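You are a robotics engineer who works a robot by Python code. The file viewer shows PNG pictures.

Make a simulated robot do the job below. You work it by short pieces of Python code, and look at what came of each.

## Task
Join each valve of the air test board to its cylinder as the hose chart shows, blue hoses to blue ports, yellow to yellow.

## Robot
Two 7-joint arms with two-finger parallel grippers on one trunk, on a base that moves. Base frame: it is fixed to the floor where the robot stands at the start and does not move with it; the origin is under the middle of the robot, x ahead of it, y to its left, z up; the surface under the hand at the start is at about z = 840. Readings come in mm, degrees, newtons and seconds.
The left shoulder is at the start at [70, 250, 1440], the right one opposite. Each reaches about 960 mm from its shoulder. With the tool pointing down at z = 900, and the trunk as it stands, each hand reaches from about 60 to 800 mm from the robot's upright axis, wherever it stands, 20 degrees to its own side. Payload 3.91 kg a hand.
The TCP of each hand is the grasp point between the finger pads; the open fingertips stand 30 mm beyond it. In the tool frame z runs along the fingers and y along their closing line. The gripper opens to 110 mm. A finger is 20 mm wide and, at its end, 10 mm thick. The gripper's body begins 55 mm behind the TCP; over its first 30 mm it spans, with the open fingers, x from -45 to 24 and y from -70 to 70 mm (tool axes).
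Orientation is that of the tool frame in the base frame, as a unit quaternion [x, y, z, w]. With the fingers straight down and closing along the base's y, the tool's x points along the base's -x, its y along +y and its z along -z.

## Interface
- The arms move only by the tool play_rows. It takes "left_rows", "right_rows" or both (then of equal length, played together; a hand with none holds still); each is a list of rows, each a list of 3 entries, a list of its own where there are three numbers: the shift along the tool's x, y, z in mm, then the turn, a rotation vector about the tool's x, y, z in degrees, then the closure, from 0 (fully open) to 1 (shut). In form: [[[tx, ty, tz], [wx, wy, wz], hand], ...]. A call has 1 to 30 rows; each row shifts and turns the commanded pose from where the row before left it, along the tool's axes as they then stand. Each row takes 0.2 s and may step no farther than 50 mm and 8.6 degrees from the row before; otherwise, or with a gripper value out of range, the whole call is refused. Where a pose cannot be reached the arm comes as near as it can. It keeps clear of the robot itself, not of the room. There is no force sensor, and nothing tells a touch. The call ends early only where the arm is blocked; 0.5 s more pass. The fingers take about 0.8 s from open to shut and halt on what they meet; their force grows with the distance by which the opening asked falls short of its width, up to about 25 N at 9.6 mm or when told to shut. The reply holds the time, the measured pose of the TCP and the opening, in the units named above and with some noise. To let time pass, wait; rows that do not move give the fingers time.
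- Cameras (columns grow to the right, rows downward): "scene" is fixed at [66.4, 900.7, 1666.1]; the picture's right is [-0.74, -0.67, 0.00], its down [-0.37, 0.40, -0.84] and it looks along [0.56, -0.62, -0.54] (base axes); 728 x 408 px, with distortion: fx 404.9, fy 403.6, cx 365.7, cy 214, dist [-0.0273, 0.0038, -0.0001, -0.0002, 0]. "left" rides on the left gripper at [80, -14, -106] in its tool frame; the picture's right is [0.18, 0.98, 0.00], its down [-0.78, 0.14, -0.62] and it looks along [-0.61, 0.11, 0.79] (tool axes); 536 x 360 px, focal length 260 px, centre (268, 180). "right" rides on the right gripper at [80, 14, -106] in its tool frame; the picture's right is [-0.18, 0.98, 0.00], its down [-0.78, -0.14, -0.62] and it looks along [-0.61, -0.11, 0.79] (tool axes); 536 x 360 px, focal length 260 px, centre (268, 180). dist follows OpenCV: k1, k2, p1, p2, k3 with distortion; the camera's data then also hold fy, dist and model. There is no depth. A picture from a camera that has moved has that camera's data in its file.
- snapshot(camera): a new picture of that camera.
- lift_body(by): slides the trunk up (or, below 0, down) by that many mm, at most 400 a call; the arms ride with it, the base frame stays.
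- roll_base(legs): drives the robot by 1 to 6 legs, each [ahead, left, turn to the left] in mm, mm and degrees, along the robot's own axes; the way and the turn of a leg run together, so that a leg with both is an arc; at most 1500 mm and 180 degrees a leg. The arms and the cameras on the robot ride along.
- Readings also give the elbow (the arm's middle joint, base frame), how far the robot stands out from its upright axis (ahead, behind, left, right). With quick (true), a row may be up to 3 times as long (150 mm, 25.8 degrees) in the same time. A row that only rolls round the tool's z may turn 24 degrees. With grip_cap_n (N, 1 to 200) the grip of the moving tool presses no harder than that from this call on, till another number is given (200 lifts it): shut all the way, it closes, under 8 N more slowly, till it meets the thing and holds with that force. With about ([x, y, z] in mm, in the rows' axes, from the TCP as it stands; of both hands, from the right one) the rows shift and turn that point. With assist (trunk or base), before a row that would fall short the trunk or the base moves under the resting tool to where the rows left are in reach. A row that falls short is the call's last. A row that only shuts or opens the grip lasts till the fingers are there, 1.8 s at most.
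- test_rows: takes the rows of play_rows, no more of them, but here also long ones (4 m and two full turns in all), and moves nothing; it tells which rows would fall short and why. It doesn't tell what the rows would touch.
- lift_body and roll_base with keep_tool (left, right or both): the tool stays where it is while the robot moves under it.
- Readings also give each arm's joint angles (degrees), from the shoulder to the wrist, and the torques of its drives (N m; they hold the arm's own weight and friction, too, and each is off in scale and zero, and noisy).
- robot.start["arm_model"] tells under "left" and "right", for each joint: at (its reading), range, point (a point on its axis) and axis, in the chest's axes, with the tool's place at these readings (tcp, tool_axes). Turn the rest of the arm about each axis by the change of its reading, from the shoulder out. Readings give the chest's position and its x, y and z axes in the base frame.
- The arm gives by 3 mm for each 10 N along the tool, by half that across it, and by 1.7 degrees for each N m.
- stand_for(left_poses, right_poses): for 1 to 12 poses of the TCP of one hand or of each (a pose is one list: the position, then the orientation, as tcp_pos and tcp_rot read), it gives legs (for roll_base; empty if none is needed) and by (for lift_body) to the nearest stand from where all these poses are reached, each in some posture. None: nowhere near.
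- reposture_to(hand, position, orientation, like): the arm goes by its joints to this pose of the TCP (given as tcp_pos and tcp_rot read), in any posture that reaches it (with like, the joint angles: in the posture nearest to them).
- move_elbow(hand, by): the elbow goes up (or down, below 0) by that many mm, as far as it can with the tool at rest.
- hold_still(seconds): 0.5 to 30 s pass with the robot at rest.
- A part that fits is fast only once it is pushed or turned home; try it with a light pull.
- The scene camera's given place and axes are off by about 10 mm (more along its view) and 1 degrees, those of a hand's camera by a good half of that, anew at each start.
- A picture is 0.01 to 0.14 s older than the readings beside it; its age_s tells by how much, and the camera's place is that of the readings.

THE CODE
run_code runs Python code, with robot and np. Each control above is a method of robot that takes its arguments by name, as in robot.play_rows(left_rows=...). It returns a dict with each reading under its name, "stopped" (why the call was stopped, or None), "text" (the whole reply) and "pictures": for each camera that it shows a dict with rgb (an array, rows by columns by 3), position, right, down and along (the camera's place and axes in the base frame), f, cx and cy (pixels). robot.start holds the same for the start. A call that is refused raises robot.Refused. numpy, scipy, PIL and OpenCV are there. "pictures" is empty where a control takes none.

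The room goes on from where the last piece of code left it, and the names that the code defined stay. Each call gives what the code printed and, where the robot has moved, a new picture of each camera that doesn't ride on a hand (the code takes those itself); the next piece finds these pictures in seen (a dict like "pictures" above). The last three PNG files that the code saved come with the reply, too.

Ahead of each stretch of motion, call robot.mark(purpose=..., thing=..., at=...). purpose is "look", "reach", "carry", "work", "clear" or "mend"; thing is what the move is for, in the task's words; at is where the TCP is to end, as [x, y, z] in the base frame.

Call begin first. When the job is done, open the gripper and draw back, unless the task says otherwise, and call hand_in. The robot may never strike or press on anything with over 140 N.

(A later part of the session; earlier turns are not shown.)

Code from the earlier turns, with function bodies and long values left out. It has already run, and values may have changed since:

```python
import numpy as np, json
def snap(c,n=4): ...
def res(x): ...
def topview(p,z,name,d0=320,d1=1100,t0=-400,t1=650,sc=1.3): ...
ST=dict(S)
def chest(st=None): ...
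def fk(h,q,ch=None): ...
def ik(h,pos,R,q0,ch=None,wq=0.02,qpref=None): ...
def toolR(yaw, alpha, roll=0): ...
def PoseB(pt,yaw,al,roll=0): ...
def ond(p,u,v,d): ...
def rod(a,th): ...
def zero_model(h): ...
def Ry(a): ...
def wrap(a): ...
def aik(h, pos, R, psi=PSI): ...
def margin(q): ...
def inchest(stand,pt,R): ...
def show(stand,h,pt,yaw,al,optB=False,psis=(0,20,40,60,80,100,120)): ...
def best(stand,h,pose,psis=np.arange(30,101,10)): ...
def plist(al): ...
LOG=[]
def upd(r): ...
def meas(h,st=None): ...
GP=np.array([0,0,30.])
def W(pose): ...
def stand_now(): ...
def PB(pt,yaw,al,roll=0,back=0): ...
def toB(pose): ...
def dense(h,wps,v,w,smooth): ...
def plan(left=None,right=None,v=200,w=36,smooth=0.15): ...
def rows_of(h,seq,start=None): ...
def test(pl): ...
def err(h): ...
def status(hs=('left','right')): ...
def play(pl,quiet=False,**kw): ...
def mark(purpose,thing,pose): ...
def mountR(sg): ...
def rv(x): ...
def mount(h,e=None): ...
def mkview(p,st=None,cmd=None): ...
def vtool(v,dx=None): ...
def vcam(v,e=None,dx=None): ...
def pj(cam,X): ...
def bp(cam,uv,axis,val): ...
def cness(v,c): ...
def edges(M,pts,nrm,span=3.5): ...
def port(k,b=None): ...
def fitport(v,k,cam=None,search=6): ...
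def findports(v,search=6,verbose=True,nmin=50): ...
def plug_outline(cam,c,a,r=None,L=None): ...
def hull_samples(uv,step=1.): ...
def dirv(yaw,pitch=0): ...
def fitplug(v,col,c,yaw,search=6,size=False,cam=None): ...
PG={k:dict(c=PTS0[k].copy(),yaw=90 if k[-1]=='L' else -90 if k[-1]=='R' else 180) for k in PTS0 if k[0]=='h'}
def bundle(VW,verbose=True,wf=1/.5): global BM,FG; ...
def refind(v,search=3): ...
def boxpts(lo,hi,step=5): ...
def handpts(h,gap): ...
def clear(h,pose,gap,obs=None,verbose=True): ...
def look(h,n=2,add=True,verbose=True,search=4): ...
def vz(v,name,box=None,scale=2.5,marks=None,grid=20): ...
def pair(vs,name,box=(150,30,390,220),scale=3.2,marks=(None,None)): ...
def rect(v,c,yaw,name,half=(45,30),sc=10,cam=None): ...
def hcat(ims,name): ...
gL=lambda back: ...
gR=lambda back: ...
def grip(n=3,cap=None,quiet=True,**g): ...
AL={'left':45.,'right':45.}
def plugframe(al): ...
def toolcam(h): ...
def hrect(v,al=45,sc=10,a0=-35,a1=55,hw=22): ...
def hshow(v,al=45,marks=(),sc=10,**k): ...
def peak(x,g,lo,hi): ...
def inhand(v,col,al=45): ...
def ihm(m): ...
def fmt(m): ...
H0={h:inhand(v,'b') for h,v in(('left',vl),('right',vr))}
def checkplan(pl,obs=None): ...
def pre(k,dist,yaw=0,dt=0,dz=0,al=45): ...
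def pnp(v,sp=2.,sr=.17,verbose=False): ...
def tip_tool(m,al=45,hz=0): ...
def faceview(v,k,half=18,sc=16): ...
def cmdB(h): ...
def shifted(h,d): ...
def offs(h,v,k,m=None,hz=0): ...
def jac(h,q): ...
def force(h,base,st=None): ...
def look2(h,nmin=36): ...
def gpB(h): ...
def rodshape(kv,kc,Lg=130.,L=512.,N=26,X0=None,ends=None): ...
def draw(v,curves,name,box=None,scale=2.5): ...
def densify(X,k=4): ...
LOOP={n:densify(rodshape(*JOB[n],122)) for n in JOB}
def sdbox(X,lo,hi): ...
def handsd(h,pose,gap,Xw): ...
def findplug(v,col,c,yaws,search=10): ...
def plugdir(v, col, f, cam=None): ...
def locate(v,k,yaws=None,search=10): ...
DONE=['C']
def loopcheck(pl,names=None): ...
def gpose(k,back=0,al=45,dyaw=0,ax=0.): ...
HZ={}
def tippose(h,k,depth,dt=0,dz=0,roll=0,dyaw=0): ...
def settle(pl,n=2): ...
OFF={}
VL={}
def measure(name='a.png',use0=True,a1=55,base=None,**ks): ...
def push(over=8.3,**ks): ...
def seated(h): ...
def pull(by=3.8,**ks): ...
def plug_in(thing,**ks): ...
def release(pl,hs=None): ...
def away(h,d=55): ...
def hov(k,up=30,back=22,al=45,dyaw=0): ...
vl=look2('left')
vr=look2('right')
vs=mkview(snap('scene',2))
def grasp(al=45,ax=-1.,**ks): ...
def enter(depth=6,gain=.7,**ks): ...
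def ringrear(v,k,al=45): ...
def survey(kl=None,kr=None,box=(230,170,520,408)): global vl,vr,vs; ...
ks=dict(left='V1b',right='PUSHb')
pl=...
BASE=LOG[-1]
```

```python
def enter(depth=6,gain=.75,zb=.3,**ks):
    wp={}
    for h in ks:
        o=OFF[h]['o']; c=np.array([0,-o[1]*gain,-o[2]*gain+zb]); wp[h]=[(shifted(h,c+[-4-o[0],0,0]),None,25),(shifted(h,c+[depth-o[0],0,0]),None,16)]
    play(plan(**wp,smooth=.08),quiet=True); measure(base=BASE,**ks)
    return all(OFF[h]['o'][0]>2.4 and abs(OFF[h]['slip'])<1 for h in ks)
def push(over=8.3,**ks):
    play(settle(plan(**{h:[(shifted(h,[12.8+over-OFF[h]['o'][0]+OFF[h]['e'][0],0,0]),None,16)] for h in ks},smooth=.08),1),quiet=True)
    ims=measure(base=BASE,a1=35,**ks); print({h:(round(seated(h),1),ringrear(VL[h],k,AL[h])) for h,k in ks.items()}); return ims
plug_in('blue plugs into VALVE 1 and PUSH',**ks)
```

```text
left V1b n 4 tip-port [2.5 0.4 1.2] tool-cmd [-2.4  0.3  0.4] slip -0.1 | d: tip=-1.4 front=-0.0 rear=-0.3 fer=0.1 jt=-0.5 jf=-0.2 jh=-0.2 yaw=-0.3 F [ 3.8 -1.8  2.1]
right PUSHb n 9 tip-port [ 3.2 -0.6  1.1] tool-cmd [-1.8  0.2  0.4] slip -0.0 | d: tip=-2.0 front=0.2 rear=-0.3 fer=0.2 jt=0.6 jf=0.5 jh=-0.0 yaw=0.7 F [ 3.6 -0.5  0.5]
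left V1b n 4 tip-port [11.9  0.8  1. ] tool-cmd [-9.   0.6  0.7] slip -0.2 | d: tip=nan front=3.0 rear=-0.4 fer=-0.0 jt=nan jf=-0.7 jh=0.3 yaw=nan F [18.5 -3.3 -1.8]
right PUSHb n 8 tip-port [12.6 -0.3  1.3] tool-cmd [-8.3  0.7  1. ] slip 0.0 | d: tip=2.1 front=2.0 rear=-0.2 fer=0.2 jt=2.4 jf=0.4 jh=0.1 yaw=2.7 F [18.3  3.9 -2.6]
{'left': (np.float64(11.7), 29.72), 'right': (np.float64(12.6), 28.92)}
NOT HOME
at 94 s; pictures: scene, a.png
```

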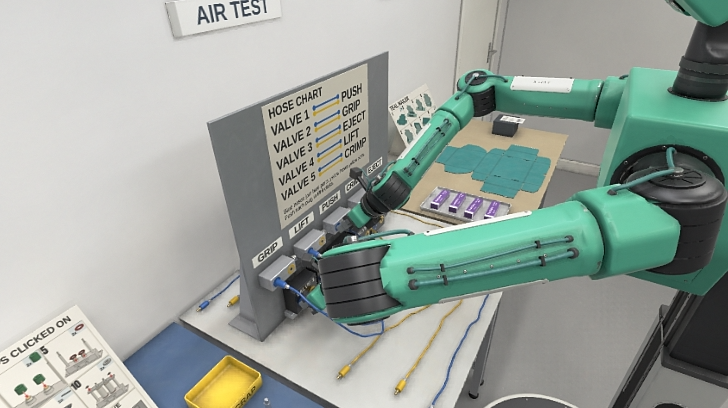

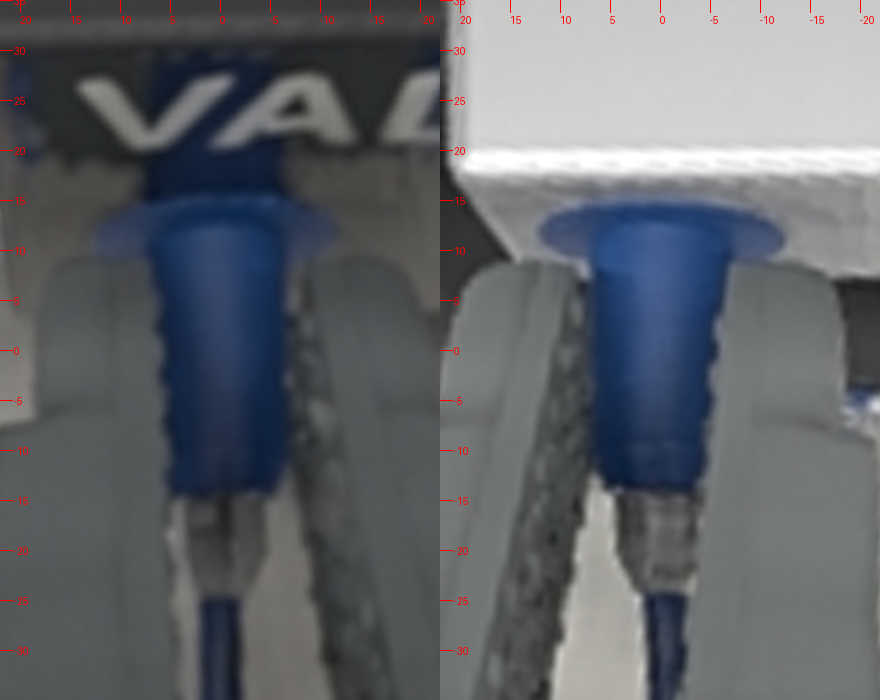

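```python
play(settle(plan(left=[(shifted('left',[2.5,-.3,-.3]),None,8)],smooth=.06),1),quiet=True)
ims=measure(base=BASE,a1=35,left='V1b'); print(seated('left'),ringrear(VL['left'],'V1b'))
measure(base=BASE,name=None,right='PUSHb')
ims+=pull(by=4.3,**ks); hcat(ims,'a.png'); print(ringrear(VL['left'],'V1b'),ringrear(VL['right'],'PUSHb'))
```

```text
left V1b n 4 tip-port [11.9  0.9  1.1] tool-cmd [-11.4   1.    1.2] slip -0.2 | d: tip=nan front=3.0 rear=-0.4 fer=0.0 jt=nan jf=-0.8 jh=0.3 yaw=nan F [24.3 -3.9 -5.2]
11.721316893635432 29.59
right PUSHb n 8 tip-port [12.6 -0.3  1.3] tool-cmd [-8.3  0.6  1. ] slip -0.0 | d: tip=5.0 front=2.0 rear=-0.2 fer=0.2 jt=2.1 jf=0.4 jh=-0.1 yaw=2.6 F [18.9  4.7 -2.4]
left V1b n 4 tip-port [11.9  0.8  1.6] tool-cmd [3.9 1.  1. ] slip -0.2 | d: tip=nan front=3.1 rear=-0.4 fer=-0.1 jt=nan jf=-0.7 jh=0.3 yaw=nan F [-6.3 -1.3  3.4]
right PUSHb n 8 tip-port [12.5 -0.5  1.5] tool-cmd [3.8 0.2 0.3] slip 0.0 | d: tip=1.6 front=2.3 rear=-0.2 fer=0.2 jt=-0.1 jf=0.5 jh=0.1 yaw=-0.2 F [-4.6 -2.7 -2.2]
left depth pushed 11.7 pulled 11.7
right depth pushed 12.6 pulled 12.6
30.02 29.29
at 96 s; pictures: scene, a.png
```

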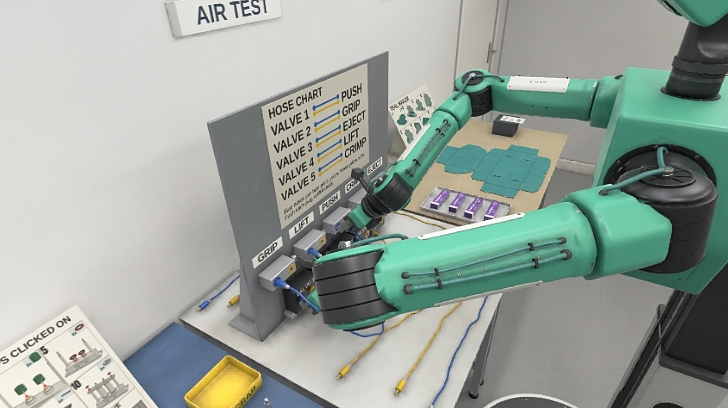

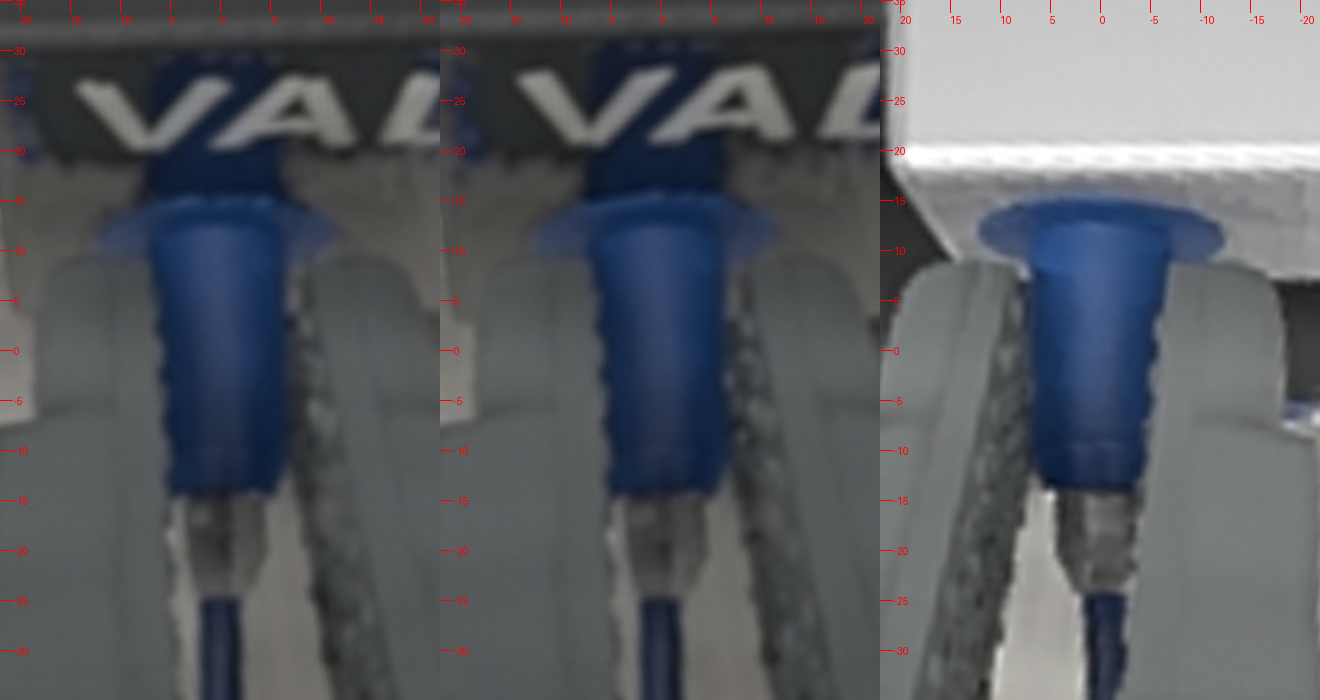

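```python
DONE.append('A')
def seated(h): return OFF[h]['o'][0]+OFF[h]['slip']+.36*(OFF[h]['o'][2]-HZ.get(h,0))-(.45 if h=='right' else 0)
PG['h4R']['yaw']=-98
pl=release(plan(left=[(away('left',50),30),(PB([660,315,1010],10,45),30),(PB([590,370,985],60,46),30),(hov('h4L',35,22),30)],right=[(away('right',50),30),(PB([620,0,1060],-30,45),30),(PB([520,-110,960],-80,45),30),(hov('h4R',15),30)]))
checkplan(pl); loopcheck(pl)
```

```text
left clear ((8.0, 'finger', 'valves'), 1)
right clear ((8.8, 'finger', 'PUSH'), 0)
hands apart 65 13
20 rows: every row is in reach
left loops [('C', (-7, 'finger'), 17), ('G', (5, 'body'), 2), ('A', (9, 'finger'), 0)]
right loops [('A', (9, 'finger'), 0)]
at 96 s; pictures: scene
```

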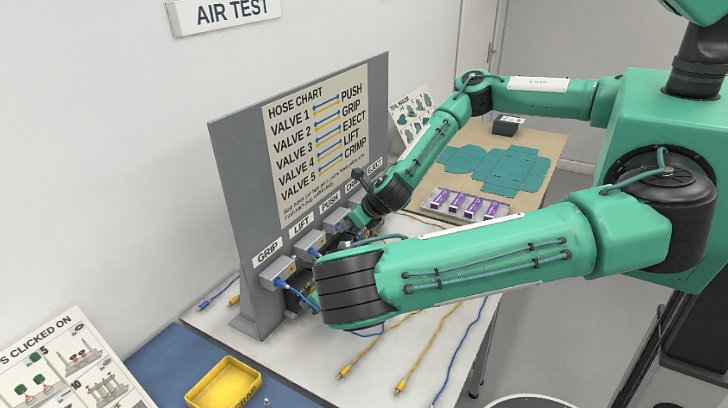

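```python
pl=release(plan(left=[(away('left',50),30),(PB([660,315,1015],10,45),30),(PB([595,385,990],60,46),30),(hov('h4L',80,0),30)],right=[(away('right',50),30),(PB([620,0,1060],-30,45),30),(PB([520,-110,960],-80,45),30),(hov('h4R',15),30)]))
r=checkplan(pl); loopcheck(pl)
if 'every row' in r['text']:
    mark('clear','blue hose at VALVE 1 and PUSH',away('left',50)); play(pl); survey('h4L','h4R')
```

```text
left clear ((8.0, 'finger', 'valves'), 1)
right clear ((8.8, 'finger', 'PUSH'), 0)
hands apart 75 12
20 rows: every row is in reach
left loops [('C', (-4, 'finger'), 19), ('G', (5, 'body'), 2), ('A', (9, 'finger'), 0)]
right loops [('A', (9, 'finger'), 0)]
left t=101.5 gp [597.  387.3 928.8] err [2.6 0.  0.5] [-0.1 -0.1 -0. ] gap 30.3 q [  71   37 -108   98   49 -104  -25]
right t=101.5 gp [ 498.1 -139.9  879.4] err [-0.5 -1.8 -3.3] [-0.1 -0.1 -0.1] gap 30.0 q [  72   16 -122   95   73 -101    8]
h4L [598.1 387.3 848.7] yaw 81.6 / 82.2 q 1.00 moved [1.1 0. ]
h4R [ 495.7 -154.4  848.7] yaw -92.1 / -90.3 q 0.93 moved [-0.3  0.8]
at 101 s; pictures: scene, l.png, r.png, s.png
```

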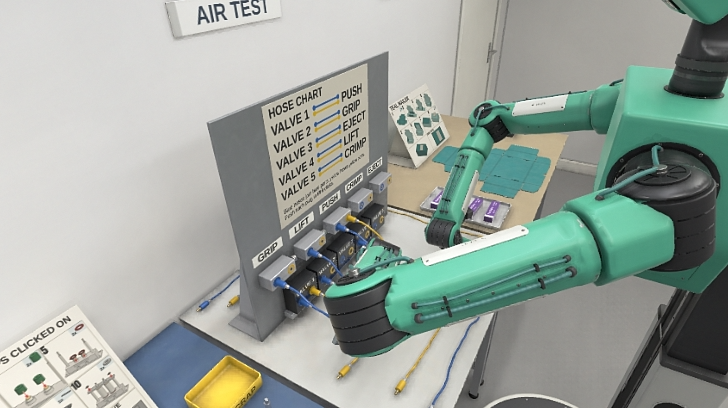

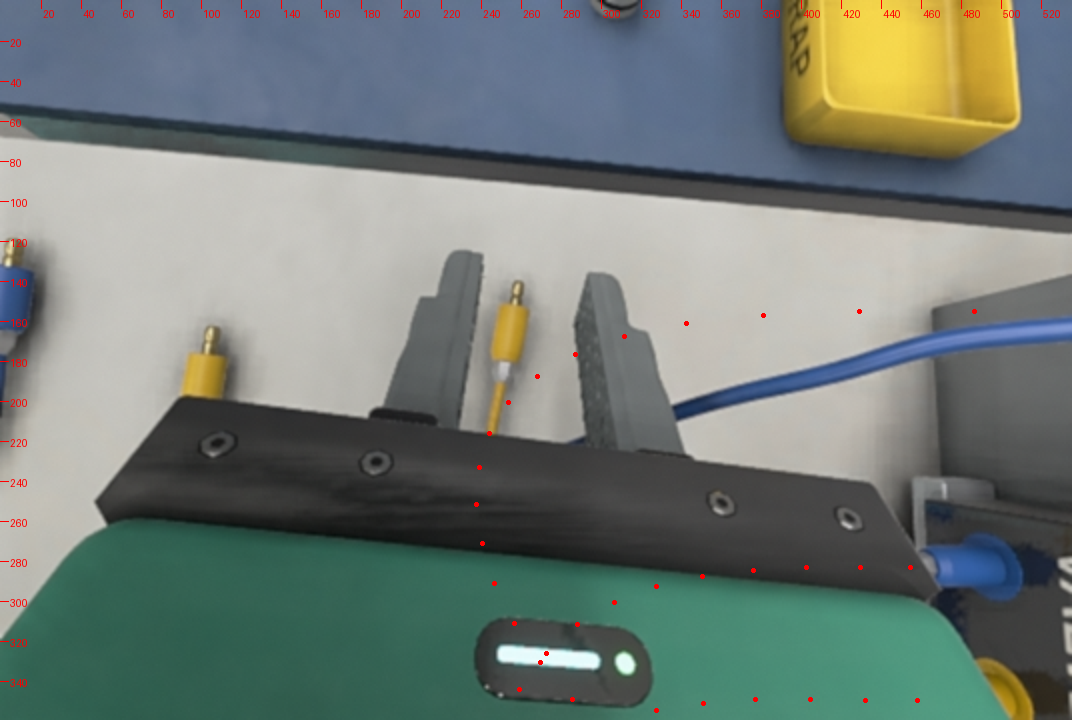

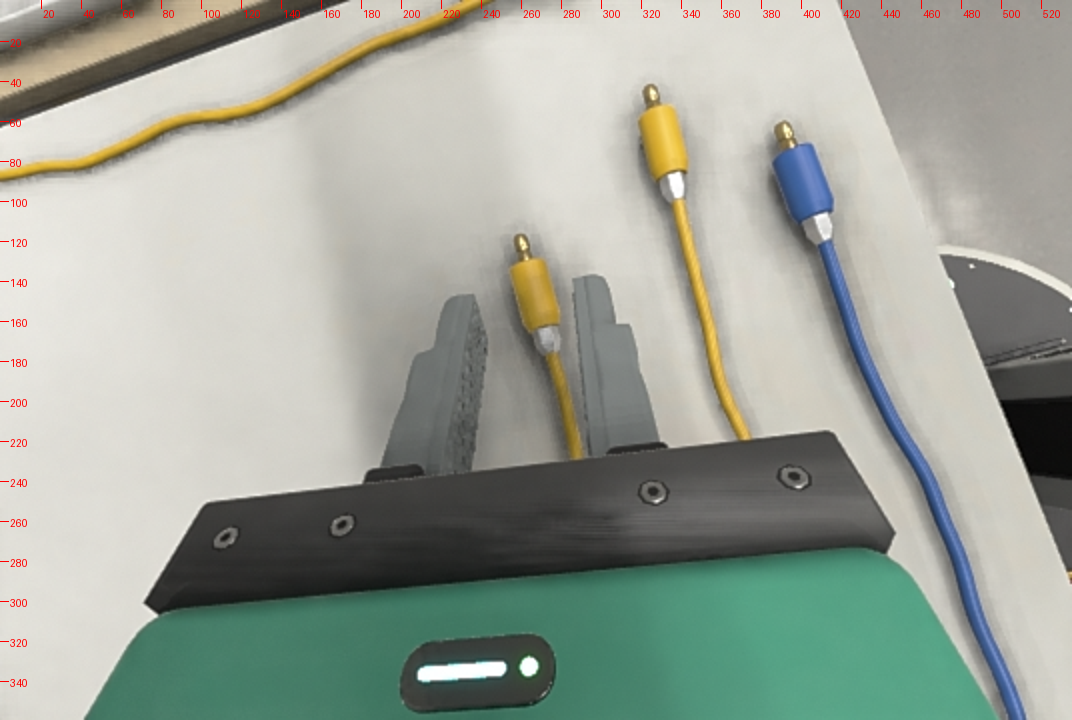

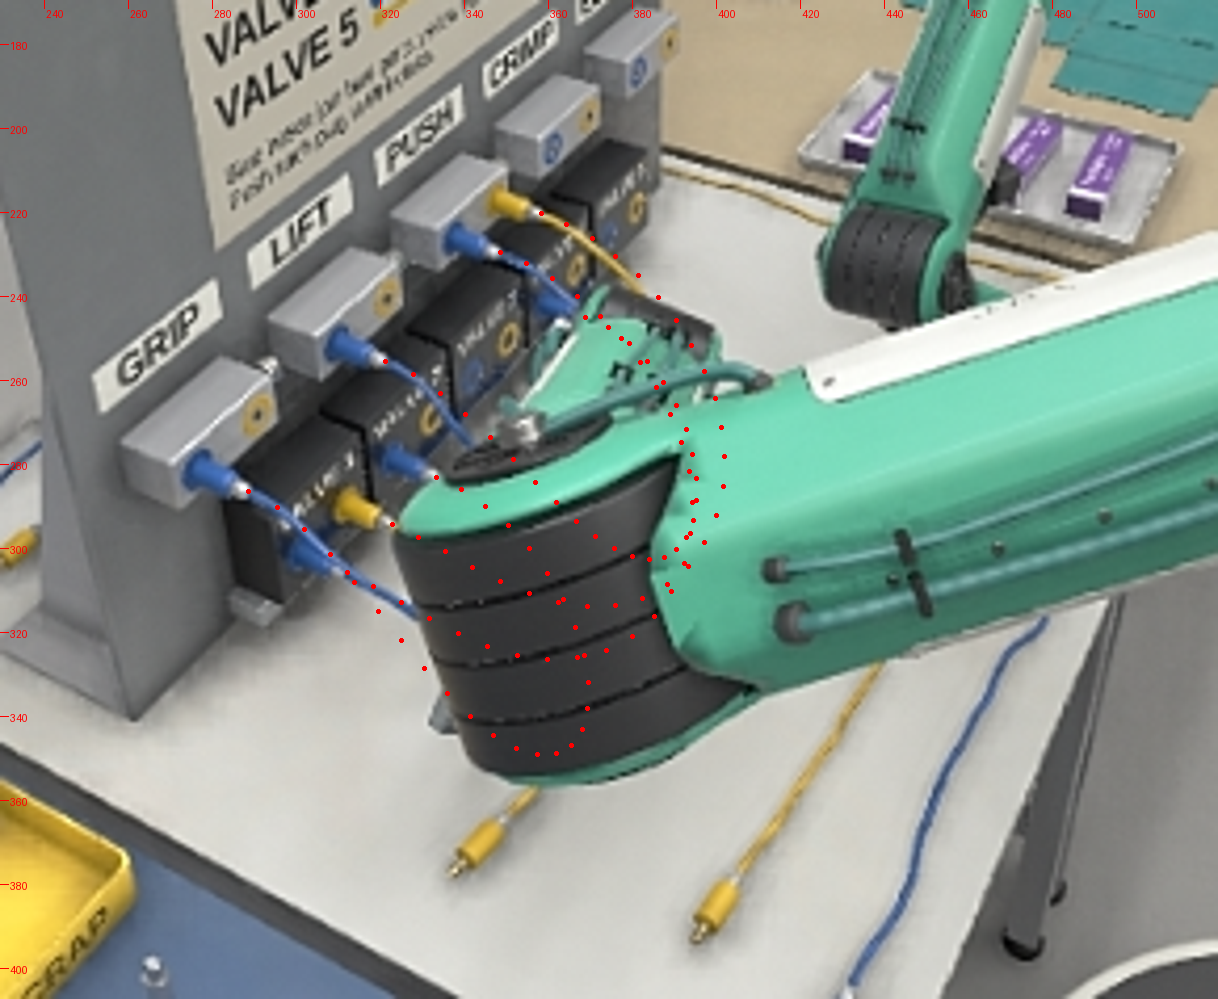

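```python
mark('reach','both plugs of a yellow hose',gpose('h4L'))
grasp(ax=-.2,left='h4L',right='h4R')
ks=dict(left='GRIPy',right='V2y')
pl=settle(plan(left=[(PB([570,385,862],84,45),),(PB([510,372,880],84,45),),(PB([520,360,980],60,45),),(PB([640,330,1065],10,45),),(tippose('left','GRIPy',-40,0,15),),(tippose('left','GRIPy',-10),None,60)],
               right=[(PB([492,-148,865],-88,45),),(PB([485,-125,885],-80,45),),(PB([530,-30,1000],-40,45),),(PB([630,150,1050],0,45),),(PB([700,172,985],0,45),),(tippose('right','V2y',-36,18,14),),(tippose('right','V2y',-10),None,80)]))
checkplan(pl); loopcheck(pl)
gl=np.array([toB(x[:2])[0]+toB(x[:2])[1]@(GP-24*plugframe(45)[0]) for x in pl['left']]); gr=np.array([toB(x[:2])[0]+toB(x[:2])[1]@(GP-24*plugframe(45)[0]) for x in pl['right']])
print(np.round(np.c_[gl,gr,np.linalg.norm(gl-gr,axis=1)]))
```

```text
left loops [('C', (-7, 'finger'), 1)]
right loops []
left t=104.3 gp [598.  387.1 848.8] err [1.1 0.7 1.5] [0.3 0.2 0.3] gap 13.3 q [  65   33 -112   89   44  -97  -25]
right t=104.3 gp [ 495.7 -154.2  848.8] err [ 0.3 -0.8  0.6] [-0.  -0.1 -0.2] gap 13.4 q [  71   16 -126   95   66  -98    4]
left tip=23.4 front=12.3 rear=-13.8 fer=-24.5 jt=0.2 jf=0.2 jh=0.6 yaw=-0.5 len 47.9 hz -1.3
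right tip=24.4 front=12.8 rear=-13.7 fer=-24.6 jt=-0.5 jf=-0.4 jh=-0.4 yaw=-0.2 len 49.0 hz -0.6
left clear ((26.4, 'finger', 'GRIP'), 21)
right clear ((27.1, 'finger', 'valves'), 21)
hands apart 33 13
24 rows: every row is in reach
left loops [('C', (-4, 'finger'), 0)]
right loops [('G', (4, 'body'), 18), ('A', (-10, 'body'), 21)]
[[ 588.  363.  852.  494. -126.  855.  498.]
 [ 568.  360.  860.  488. -115.  872.  481.]
 [ 540.  355.  872.  485.  -99.  889.  458.]
 [ 517.  349.  887.  488.  -83.  910.  434.]
 [ 509.  346.  910.  493.  -67.  930.  413.]
 [ 508.  343.  939.  498.  -51.  951.  394.]
 [ 510.  340.  964.  504.  -37.  970.  378.]
 [ 517.  338.  983.  510.  -20.  989.  359.]
 [ 529.  337.  996.  522.    3. 1004.  334.]
 [ 543.  335. 1008.  538.   31. 1014.  304.]
 [ 557.  333. 1019.  555.   61. 1023.  272.]
 [ 571.  331. 1030.  570.   87. 1031.  244.]
 [ 585.  330. 1041.  587.  116. 1039.  213.]
 [ 600.  328. 1051.  607.  141. 1040.  187.]
 [ 618.  325. 1058.  632.  157. 1025.  172.]
 [ 645.  321. 1056.  656.  165. 1002.  165.]
 [ 678.  316. 1047.  679.  169.  971.  165.]
 [ 701.  313. 1039.  695.  168.  938.  177.]
 [ 714.  312. 1034.  709.  163.  915.  191.]
 [ 723.  312. 1029.  719.  156.  906.  199.]
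 [ 729.  312. 1027.  727.  151.  902.  204.]
 [ 730.  312. 1026.  730.  149.  900.  206.]
 [ 730.  312. 1026.  730.  149.  900.  206.]
 [ 730.  312. 1026.  730.  149.  900.  206.]]
at 104 s; pictures: scene, g.png
```

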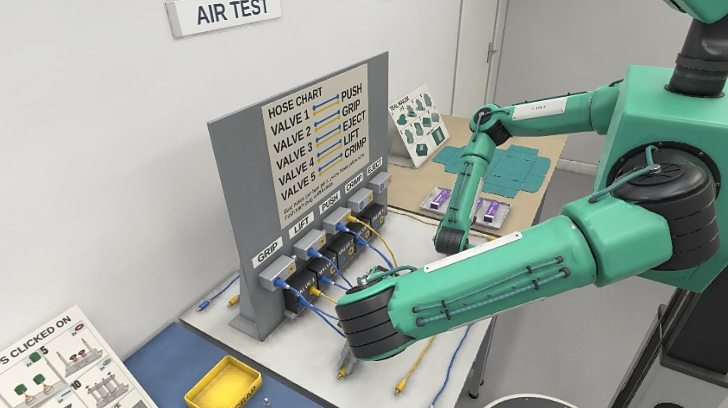

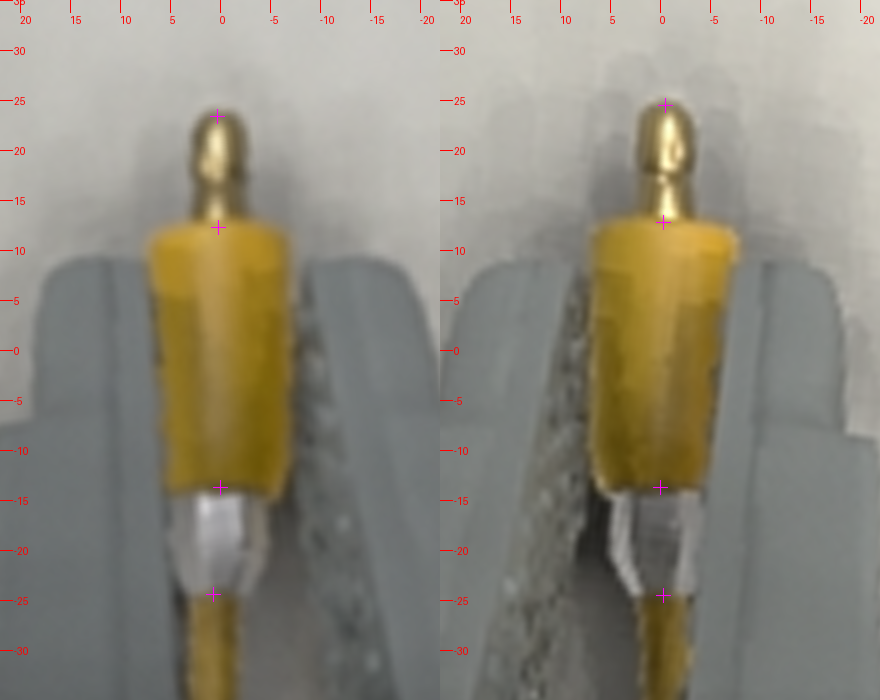

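```python
pl=settle(plan(left=[(PB([570,385,862],84,45),),(PB([510,374,880],82,45),),(PB([520,375,980],50,45),),(PB([640,360,1075],0,45),),(tippose('left','GRIPy',-42,6,22),),(tippose('left','GRIPy',-10),None,60)],
               right=[(PB([492,-148,865],-88,45),),(PB([485,-125,885],-80,45),),(PB([530,-30,1000],-40,45),),(PB([630,145,1050],0,45),),(PB([700,170,985],0,45),),(tippose('right','V2y',-36,18,14),),(tippose('right','V2y',-10),None,80)]))
r=checkplan(pl); loopcheck(pl)
if 'every row' in r['text']:
    mark('carry','yellow hose to VALVE 2 and GRIP',tippose('right','V2y',-10))
    play(pl); BASE=LOG[-1]
    measure(**ks)
    vz(VL['left'],'l.png',scale=2);vz(VL['right'],'r.png',scale=2)
```

```text
left clear ((26.4, 'finger', 'GRIP'), 21)
right clear ((27.1, 'finger', 'valves'), 21)
hands apart 54 17
24 rows: every row is in reach
left loops [('C', (-5, 'finger'), 0)]
right loops [('G', (5, 'body'), 18), ('A', (-10, 'body'), 21)]
left t=109.2 gp [ 754.5  312.2 1025.7] err [-1.1 -0.1  0.8] [0.2 0.1 0.4] gap 13.4 q [  90   47 -119  106   28  -51  -88]
right t=109.2 gp [753.9 149.1 900. ] err [ 1.7 -1.5 -0.7] [ 0.   0.2 -0.3] gap 13.4 q [  76   -4 -123   70   33  -60  -70]
left GRIPy n 9 tip-port [-10.4  -0.3   0.9] tool-cmd [-0.5 -0.6  0.9] slip -0.2 | d: tip=0.6 front=0.2 rear=-0.3 fer=-0.1 jt=-0.0 jf=-0.0 jh=-0.5 yaw=0.6 
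right V2y n 6 tip-port [-10.   -1.5  -0.2] tool-cmd [ 0.1 -1.3 -0.1] slip -0.1 | d: tip=-0.1 front=-0.2 rear=-0.2 fer=0.1 jt=0.1 jf=0.2 jh=-0.0 yaw=0.1
at 109 s; pictures: scene, a.png, l.png, r.png
```

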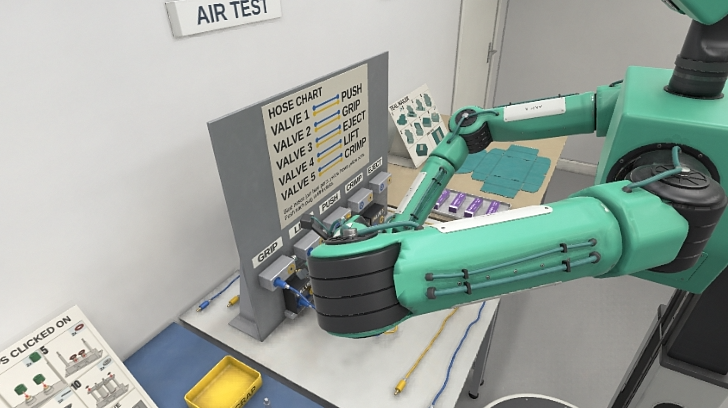

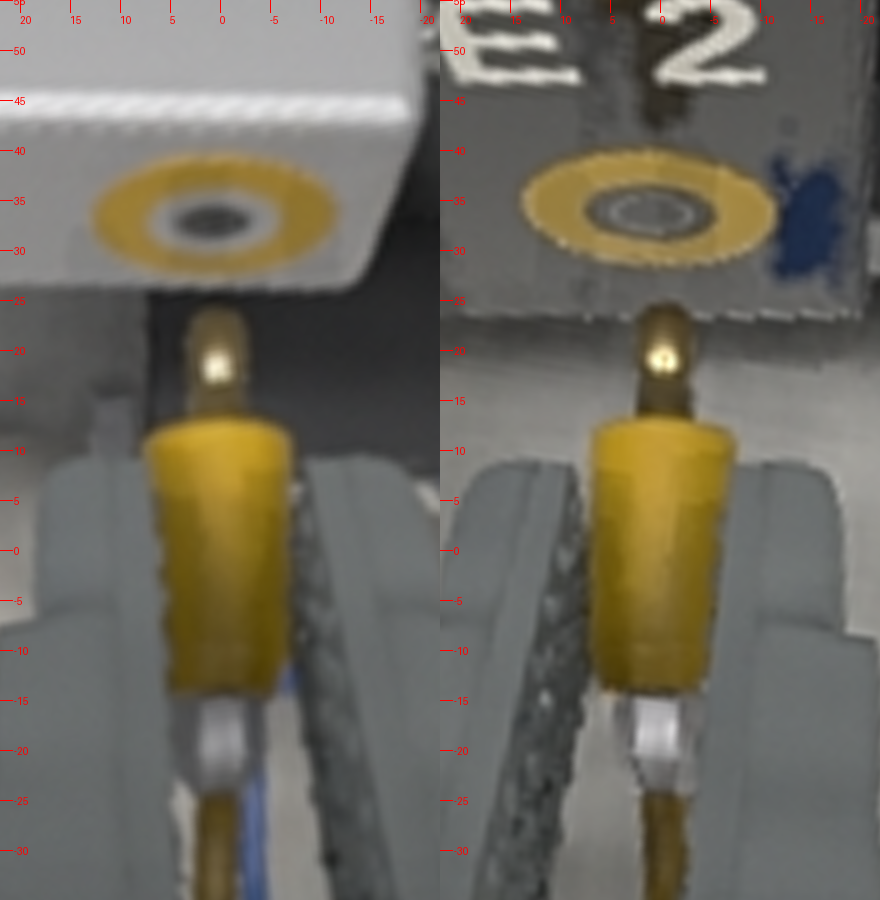

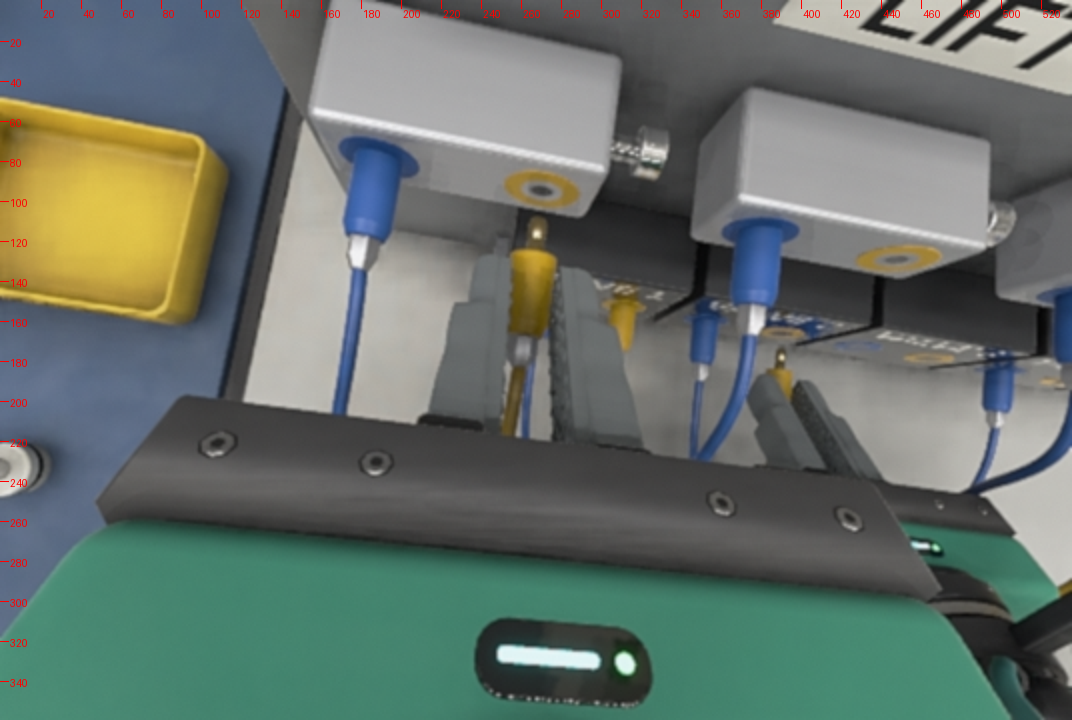

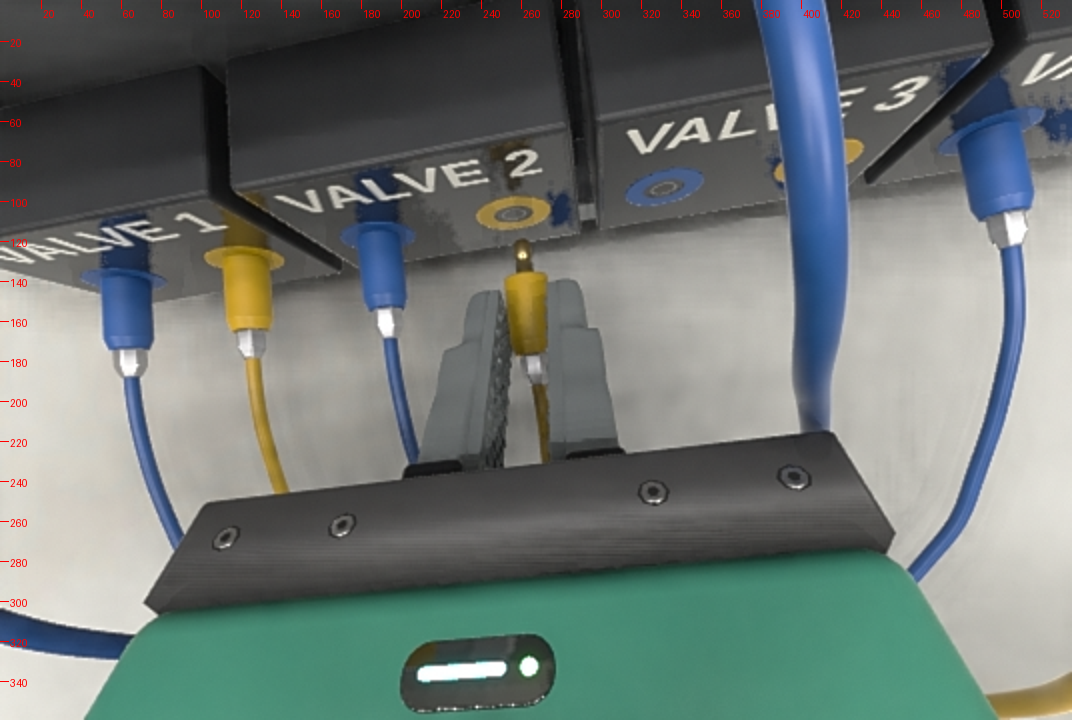

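```python
def plug_in(thing,zb=.1,**ks):
    h0=next(iter(ks)); mark('work',thing,tippose(h0,ks[h0],12.8))
    if not enter(zb=zb,**ks): print('NOT ENTERED'); return False
    ims=push(**ks)
    if not all(seated(h)>12.0 for h in ks): print('NOT HOME'); return False
    ims+=pull(by=4.3,**ks); hcat(ims,'a.png'); return True
plug_in('yellow plugs into VALVE 2 and GRIP',**ks)
```

```text
left GRIPy n 5 tip-port [5.2 0.4 1.1] tool-cmd [-1.2 -0.2  1.7] slip -0.3 | d: tip=-0.8 front=-0.3 rear=-0.5 fer=-0.2 jt=0.0 jf=-0.3 jh=-0.0 yaw=0.0 F [ 5.3  1.8 -2. ]
right V2y n 6 tip-port [ 3.7 -0.3  0.7] tool-cmd [-2.3 -1.1  0.6] slip -0.1 | d: tip=0.5 front=-0.2 rear=-0.2 fer=0.0 jt=0.4 jf=0.2 jh=-0.1 yaw=0.6 F [2.5 0.9 3. ]
left GRIPy n 4 tip-port [12.   0.2  0.6] tool-cmd [-8.8 -0.3  1.8] slip -0.4 | d: tip=5.1 front=2.7 rear=-0.5 fer=-0.3 jt=1.1 jf=-0.1 jh=-0.1 yaw=1.4 F [22.6 -1.6 -3.7]
right V2y n 6 tip-port [12.9 -0.3 -0.3] tool-cmd [-8.1 -1.1 -0.3] slip -0.2 | d: tip=3.2 front=2.3 rear=-0.4 fer=-0.0 jt=-0.5 jf=-2.3 jh=-0.1 yaw=-0.5 F [16.7  5.9 -2.4]
{'left': (np.float64(12.3), 29.38), 'right': (np.float64(12.4), 29.1)}
left GRIPy n 4 tip-port [11.9  0.2  1.2] tool-cmd [3.9 0.1 1.7] slip -0.3 | d: tip=7.7 front=2.8 rear=-0.4 fer=-0.3 jt=-0.8 jf=-0.2 jh=-0.3 yaw=-0.6 F [-3.1  0.2 -3.3]
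right V2y n 6 tip-port [12.7 -0.4  0.3] tool-cmd [ 3.8 -1.4 -0.2] slip -0.2 | d: tip=4.3 front=2.5 rear=-0.4 fer=-0.0 jt=1.0 jf=0.4 jh=-0.1 yaw=1.3 F [-7.7 -1.1  1. ]
left depth pushed 12.3 pulled 12.5
right depth pushed 12.4 pulled 12.4
at 113 s; pictures: scene, a.png
```

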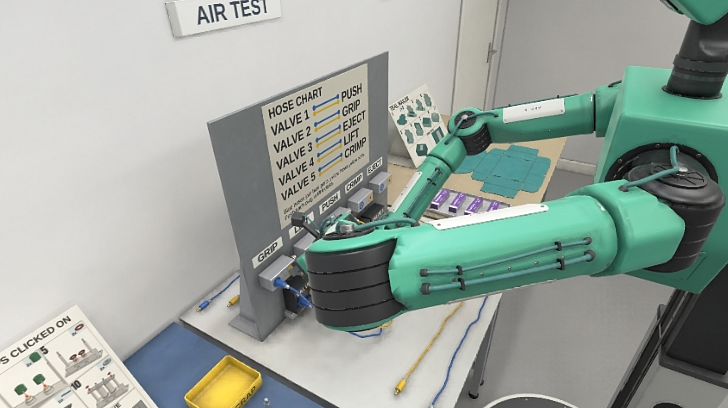

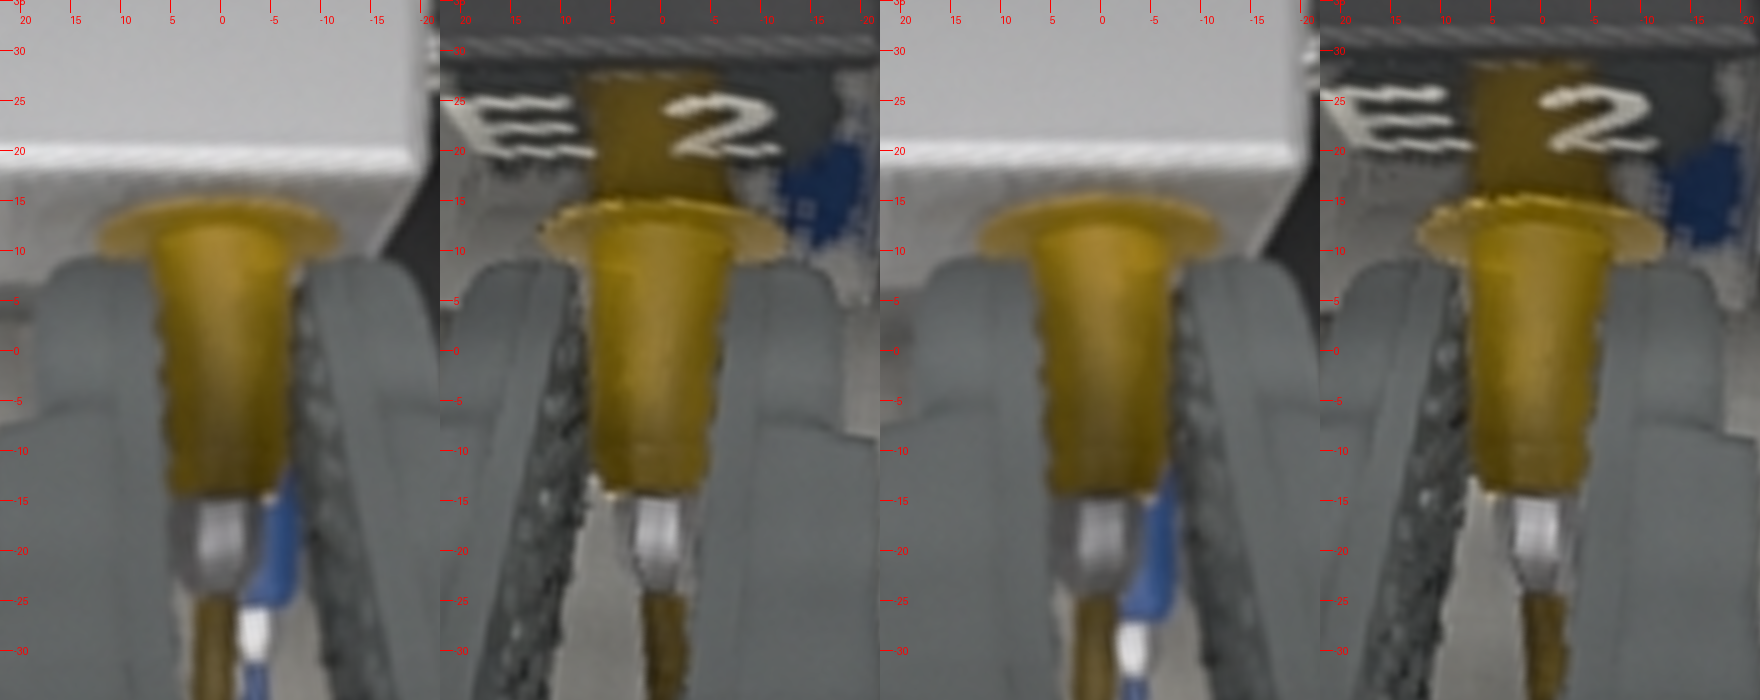

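```python
DONE.append('D')
pl=release(plan(left=[(away('left',50),30),(PB([600,370,1040],30,46),30),(PB([490,365,940],78,46),30),(hov('h6L',15,20),30)],right=[(shifted('right',[-40,8,45]),30),(PB([660,160,1040],-3,45),30),(PB([530,-60,1040],-55,46),30),(PB([450,-165,930],-88,46),30),(hov('h6R',12,20),30)]))
r=checkplan(pl); loopcheck(pl)
if 'every row' in r['text']:
    mark('clear','yellow hose at VALVE 2 and GRIP',away('left',50)); play(settle(pl,1)); survey('h6L','h6R')
```

```text
left clear ((8.4, 'finger', 'GRIP'), 0)
right clear ((8.3, 'finger', 'valves'), 0)
hands apart 34 8
23 rows: every row is in reach
left loops [('D', (9, 'finger'), 0)]
right loops [('A', (-9, 'body'), 2), ('D', (8, 'finger'), 0)]
left t=119.0 gp [466.5 344.1 877.9] err [-0.7 -1.9  0.4] [ 0.   0.1 -0.2] gap 30.2 q [  63   34 -115  109   49 -108   -4]
right t=119.0 gp [ 433.  -183.2  874.9] err [-0.5 -1.8  0.3] [-0.2  0.1  0.1] gap 30.6 q [  72   21 -128  107   67 -100   14]
h6L [467.1 358.6 848.7] yaw 86.8 / 86.9 q 0.91 moved [-0.1  0.4]
h6R [ 431.8 -197.7  848.7] yaw -94.4 / -94.3 q 0.94 moved [-0.2 -0.3]
at 119 s; pictures: scene, l.png, r.png, s.png
```

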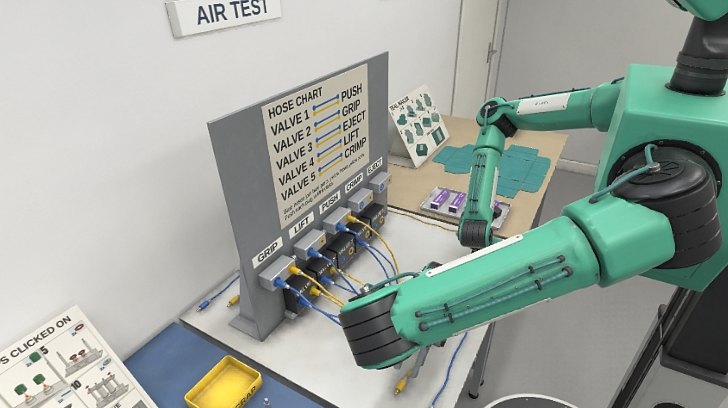

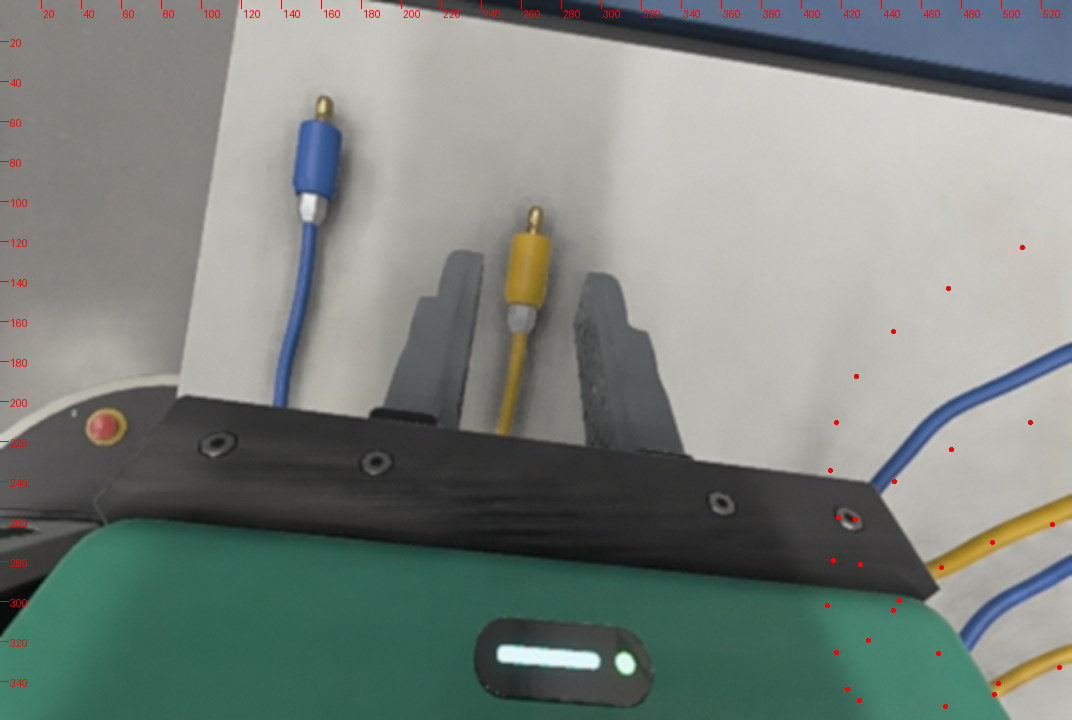

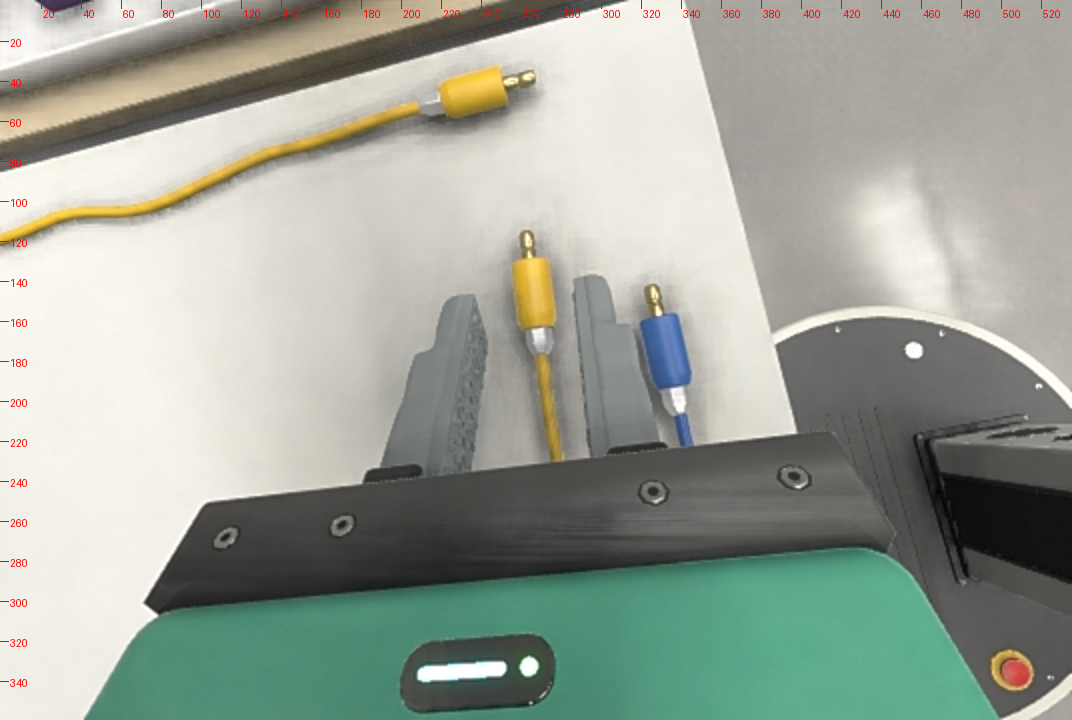

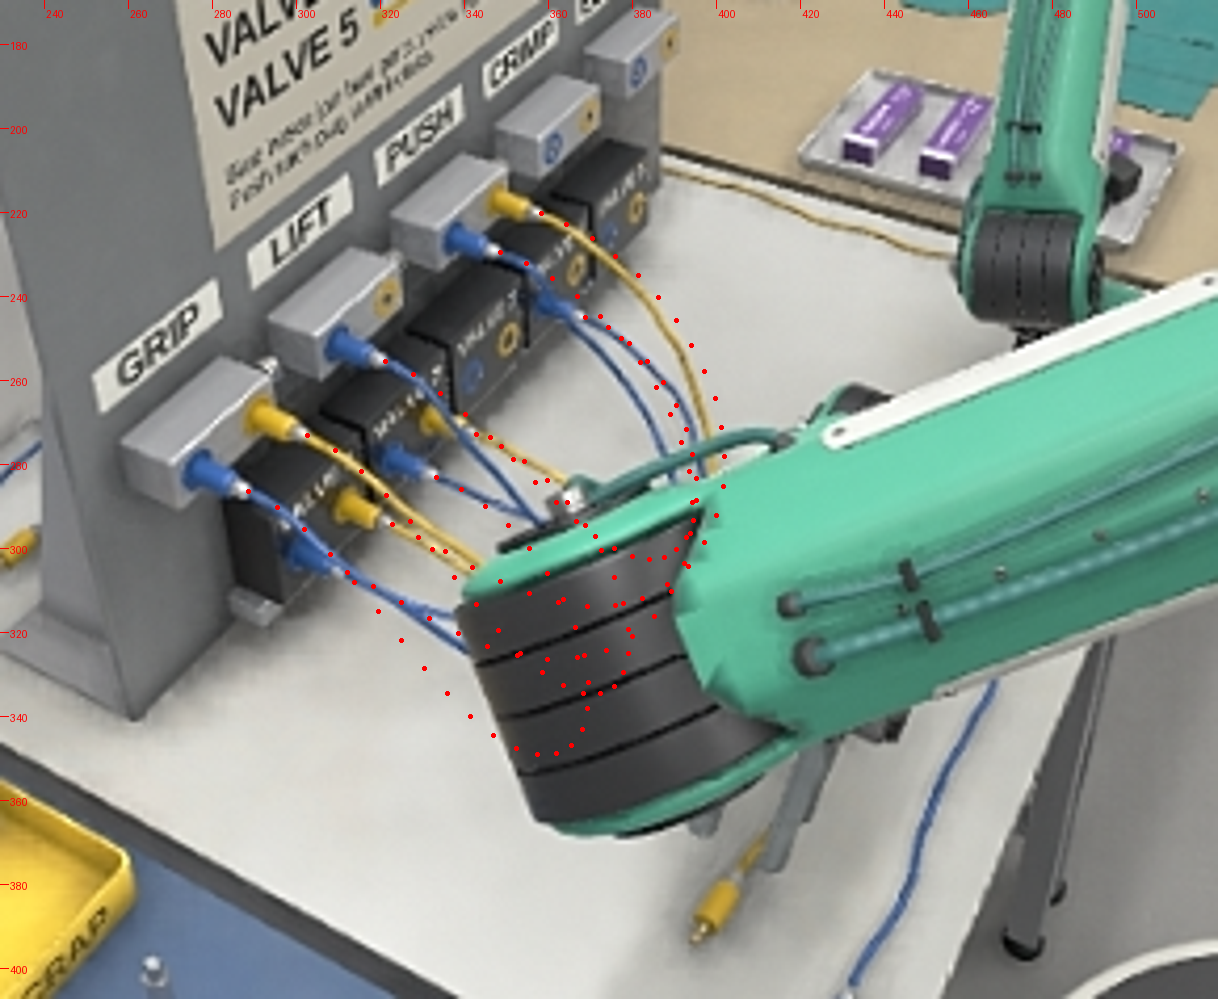

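```python
zg=848.5
mark('reach','both plugs of a yellow hose',gpose('h6L'))
grasp(ax=-.2,left='h6L',right='h6R')
ks=dict(left='LIFTy',right='V4y')
pl=settle(plan(left=[(PB([472,348,905],78,45),),(PB([560,280,1030],30,45),),(PB([670,200,1060],3,45),),(tippose('left','LIFTy',-36,0,12),),(tippose('left','LIFTy',-10),None,70)],
               right=[(PB([440,-180,905],-82,45),),(PB([540,-130,990],-35,45),),(PB([660,-62,955],-2,45),),(tippose('right','V4y',-36,0,10),),(tippose('right','V4y',-10),None,70)]))
r=checkplan(pl); loopcheck(pl)
def ok_grasp(hs): return all(11<H0[h]['front']<15 and abs(H0[h]['yaw'])<4 and 12.5<ST[h+'_finger_gap']<14.5 for h in hs)
if 'every row' in r['text'] and ok_grasp(ks):
    mark('carry','yellow hose to VALVE 4 and LIFT',tippose('right','V4y',-10))
    play(pl); BASE=LOG[-1]
    measure(**ks)
    pair([VL['left'],VL['right']],'l.png',box=(60,20,480,280),scale=1.8)
```

```text
left loops []
right loops []
left t=121.8 gp [467.1 358.4 848.5] err [ 0.8 -0.3  0.6] [0.  0.4 0.4] gap 13.4 q [  61   34 -116  105   47 -104   -6]
right t=121.8 gp [ 431.9 -197.5  848.5] err [ 0.9 -2.   1.1] [-0.1 -0.1 -0.1] gap 13.4 q [  70   22 -129  104   65  -98   13]
left tip=24.9 front=13.9 rear=-12.4 fer=-23.3 jt=-0.1 jf=-0.0 jh=0.3 yaw=-0.5 len 48.2 hz -0.5
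right tip=22.6 front=11.2 rear=-15.1 fer=-25.7 jt=-0.2 jf=-0.0 jh=-0.2 yaw=-0.0 len 48.3 hz -0.4
left clear ((28.2, 'finger', 'LIFT'), 19)
right clear ((25.8, 'finger', 'valves'), 19)
hands apart 98 5
22 rows: every row is in reach
left loops []
right loops []
left t=126.2 gp [ 752.6  184.6 1024.9] err [0.1 0.  2.5] [-0.  -0.3  0. ] gap 13.3 q [  93   29 -124  103   31  -58  -75]
right t=126.2 gp [755.1 -47.3 899.8] err [ 0.6 -1.7  0.7] [-0.1 -0.  -0. ] gap 13.4 q [  80   20 -126   89   21  -55  -67]
left LIFTy n 12 tip-port [-9.4  0.7  1.3] tool-cmd [0.4 0.6 1. ] slip -0.2 | d: tip=5.6 front=0.1 rear=-0.2 fer=-0.2 jt=-0.0 jf=0.0 jh=-0.4 yaw=0.4 
right V4y n 6 tip-port [-10.   -2.2   0.5] tool-cmd [-0.  -2.2  0.5] slip -0.2 | d: tip=-0.0 front=-0.3 rear=-0.2 fer=-0.1 jt=-0.4 jf=-0.1 jh=-0.2 yaw=-0.3
at 127 s; pictures: scene, g.png, a.png, l.png
```

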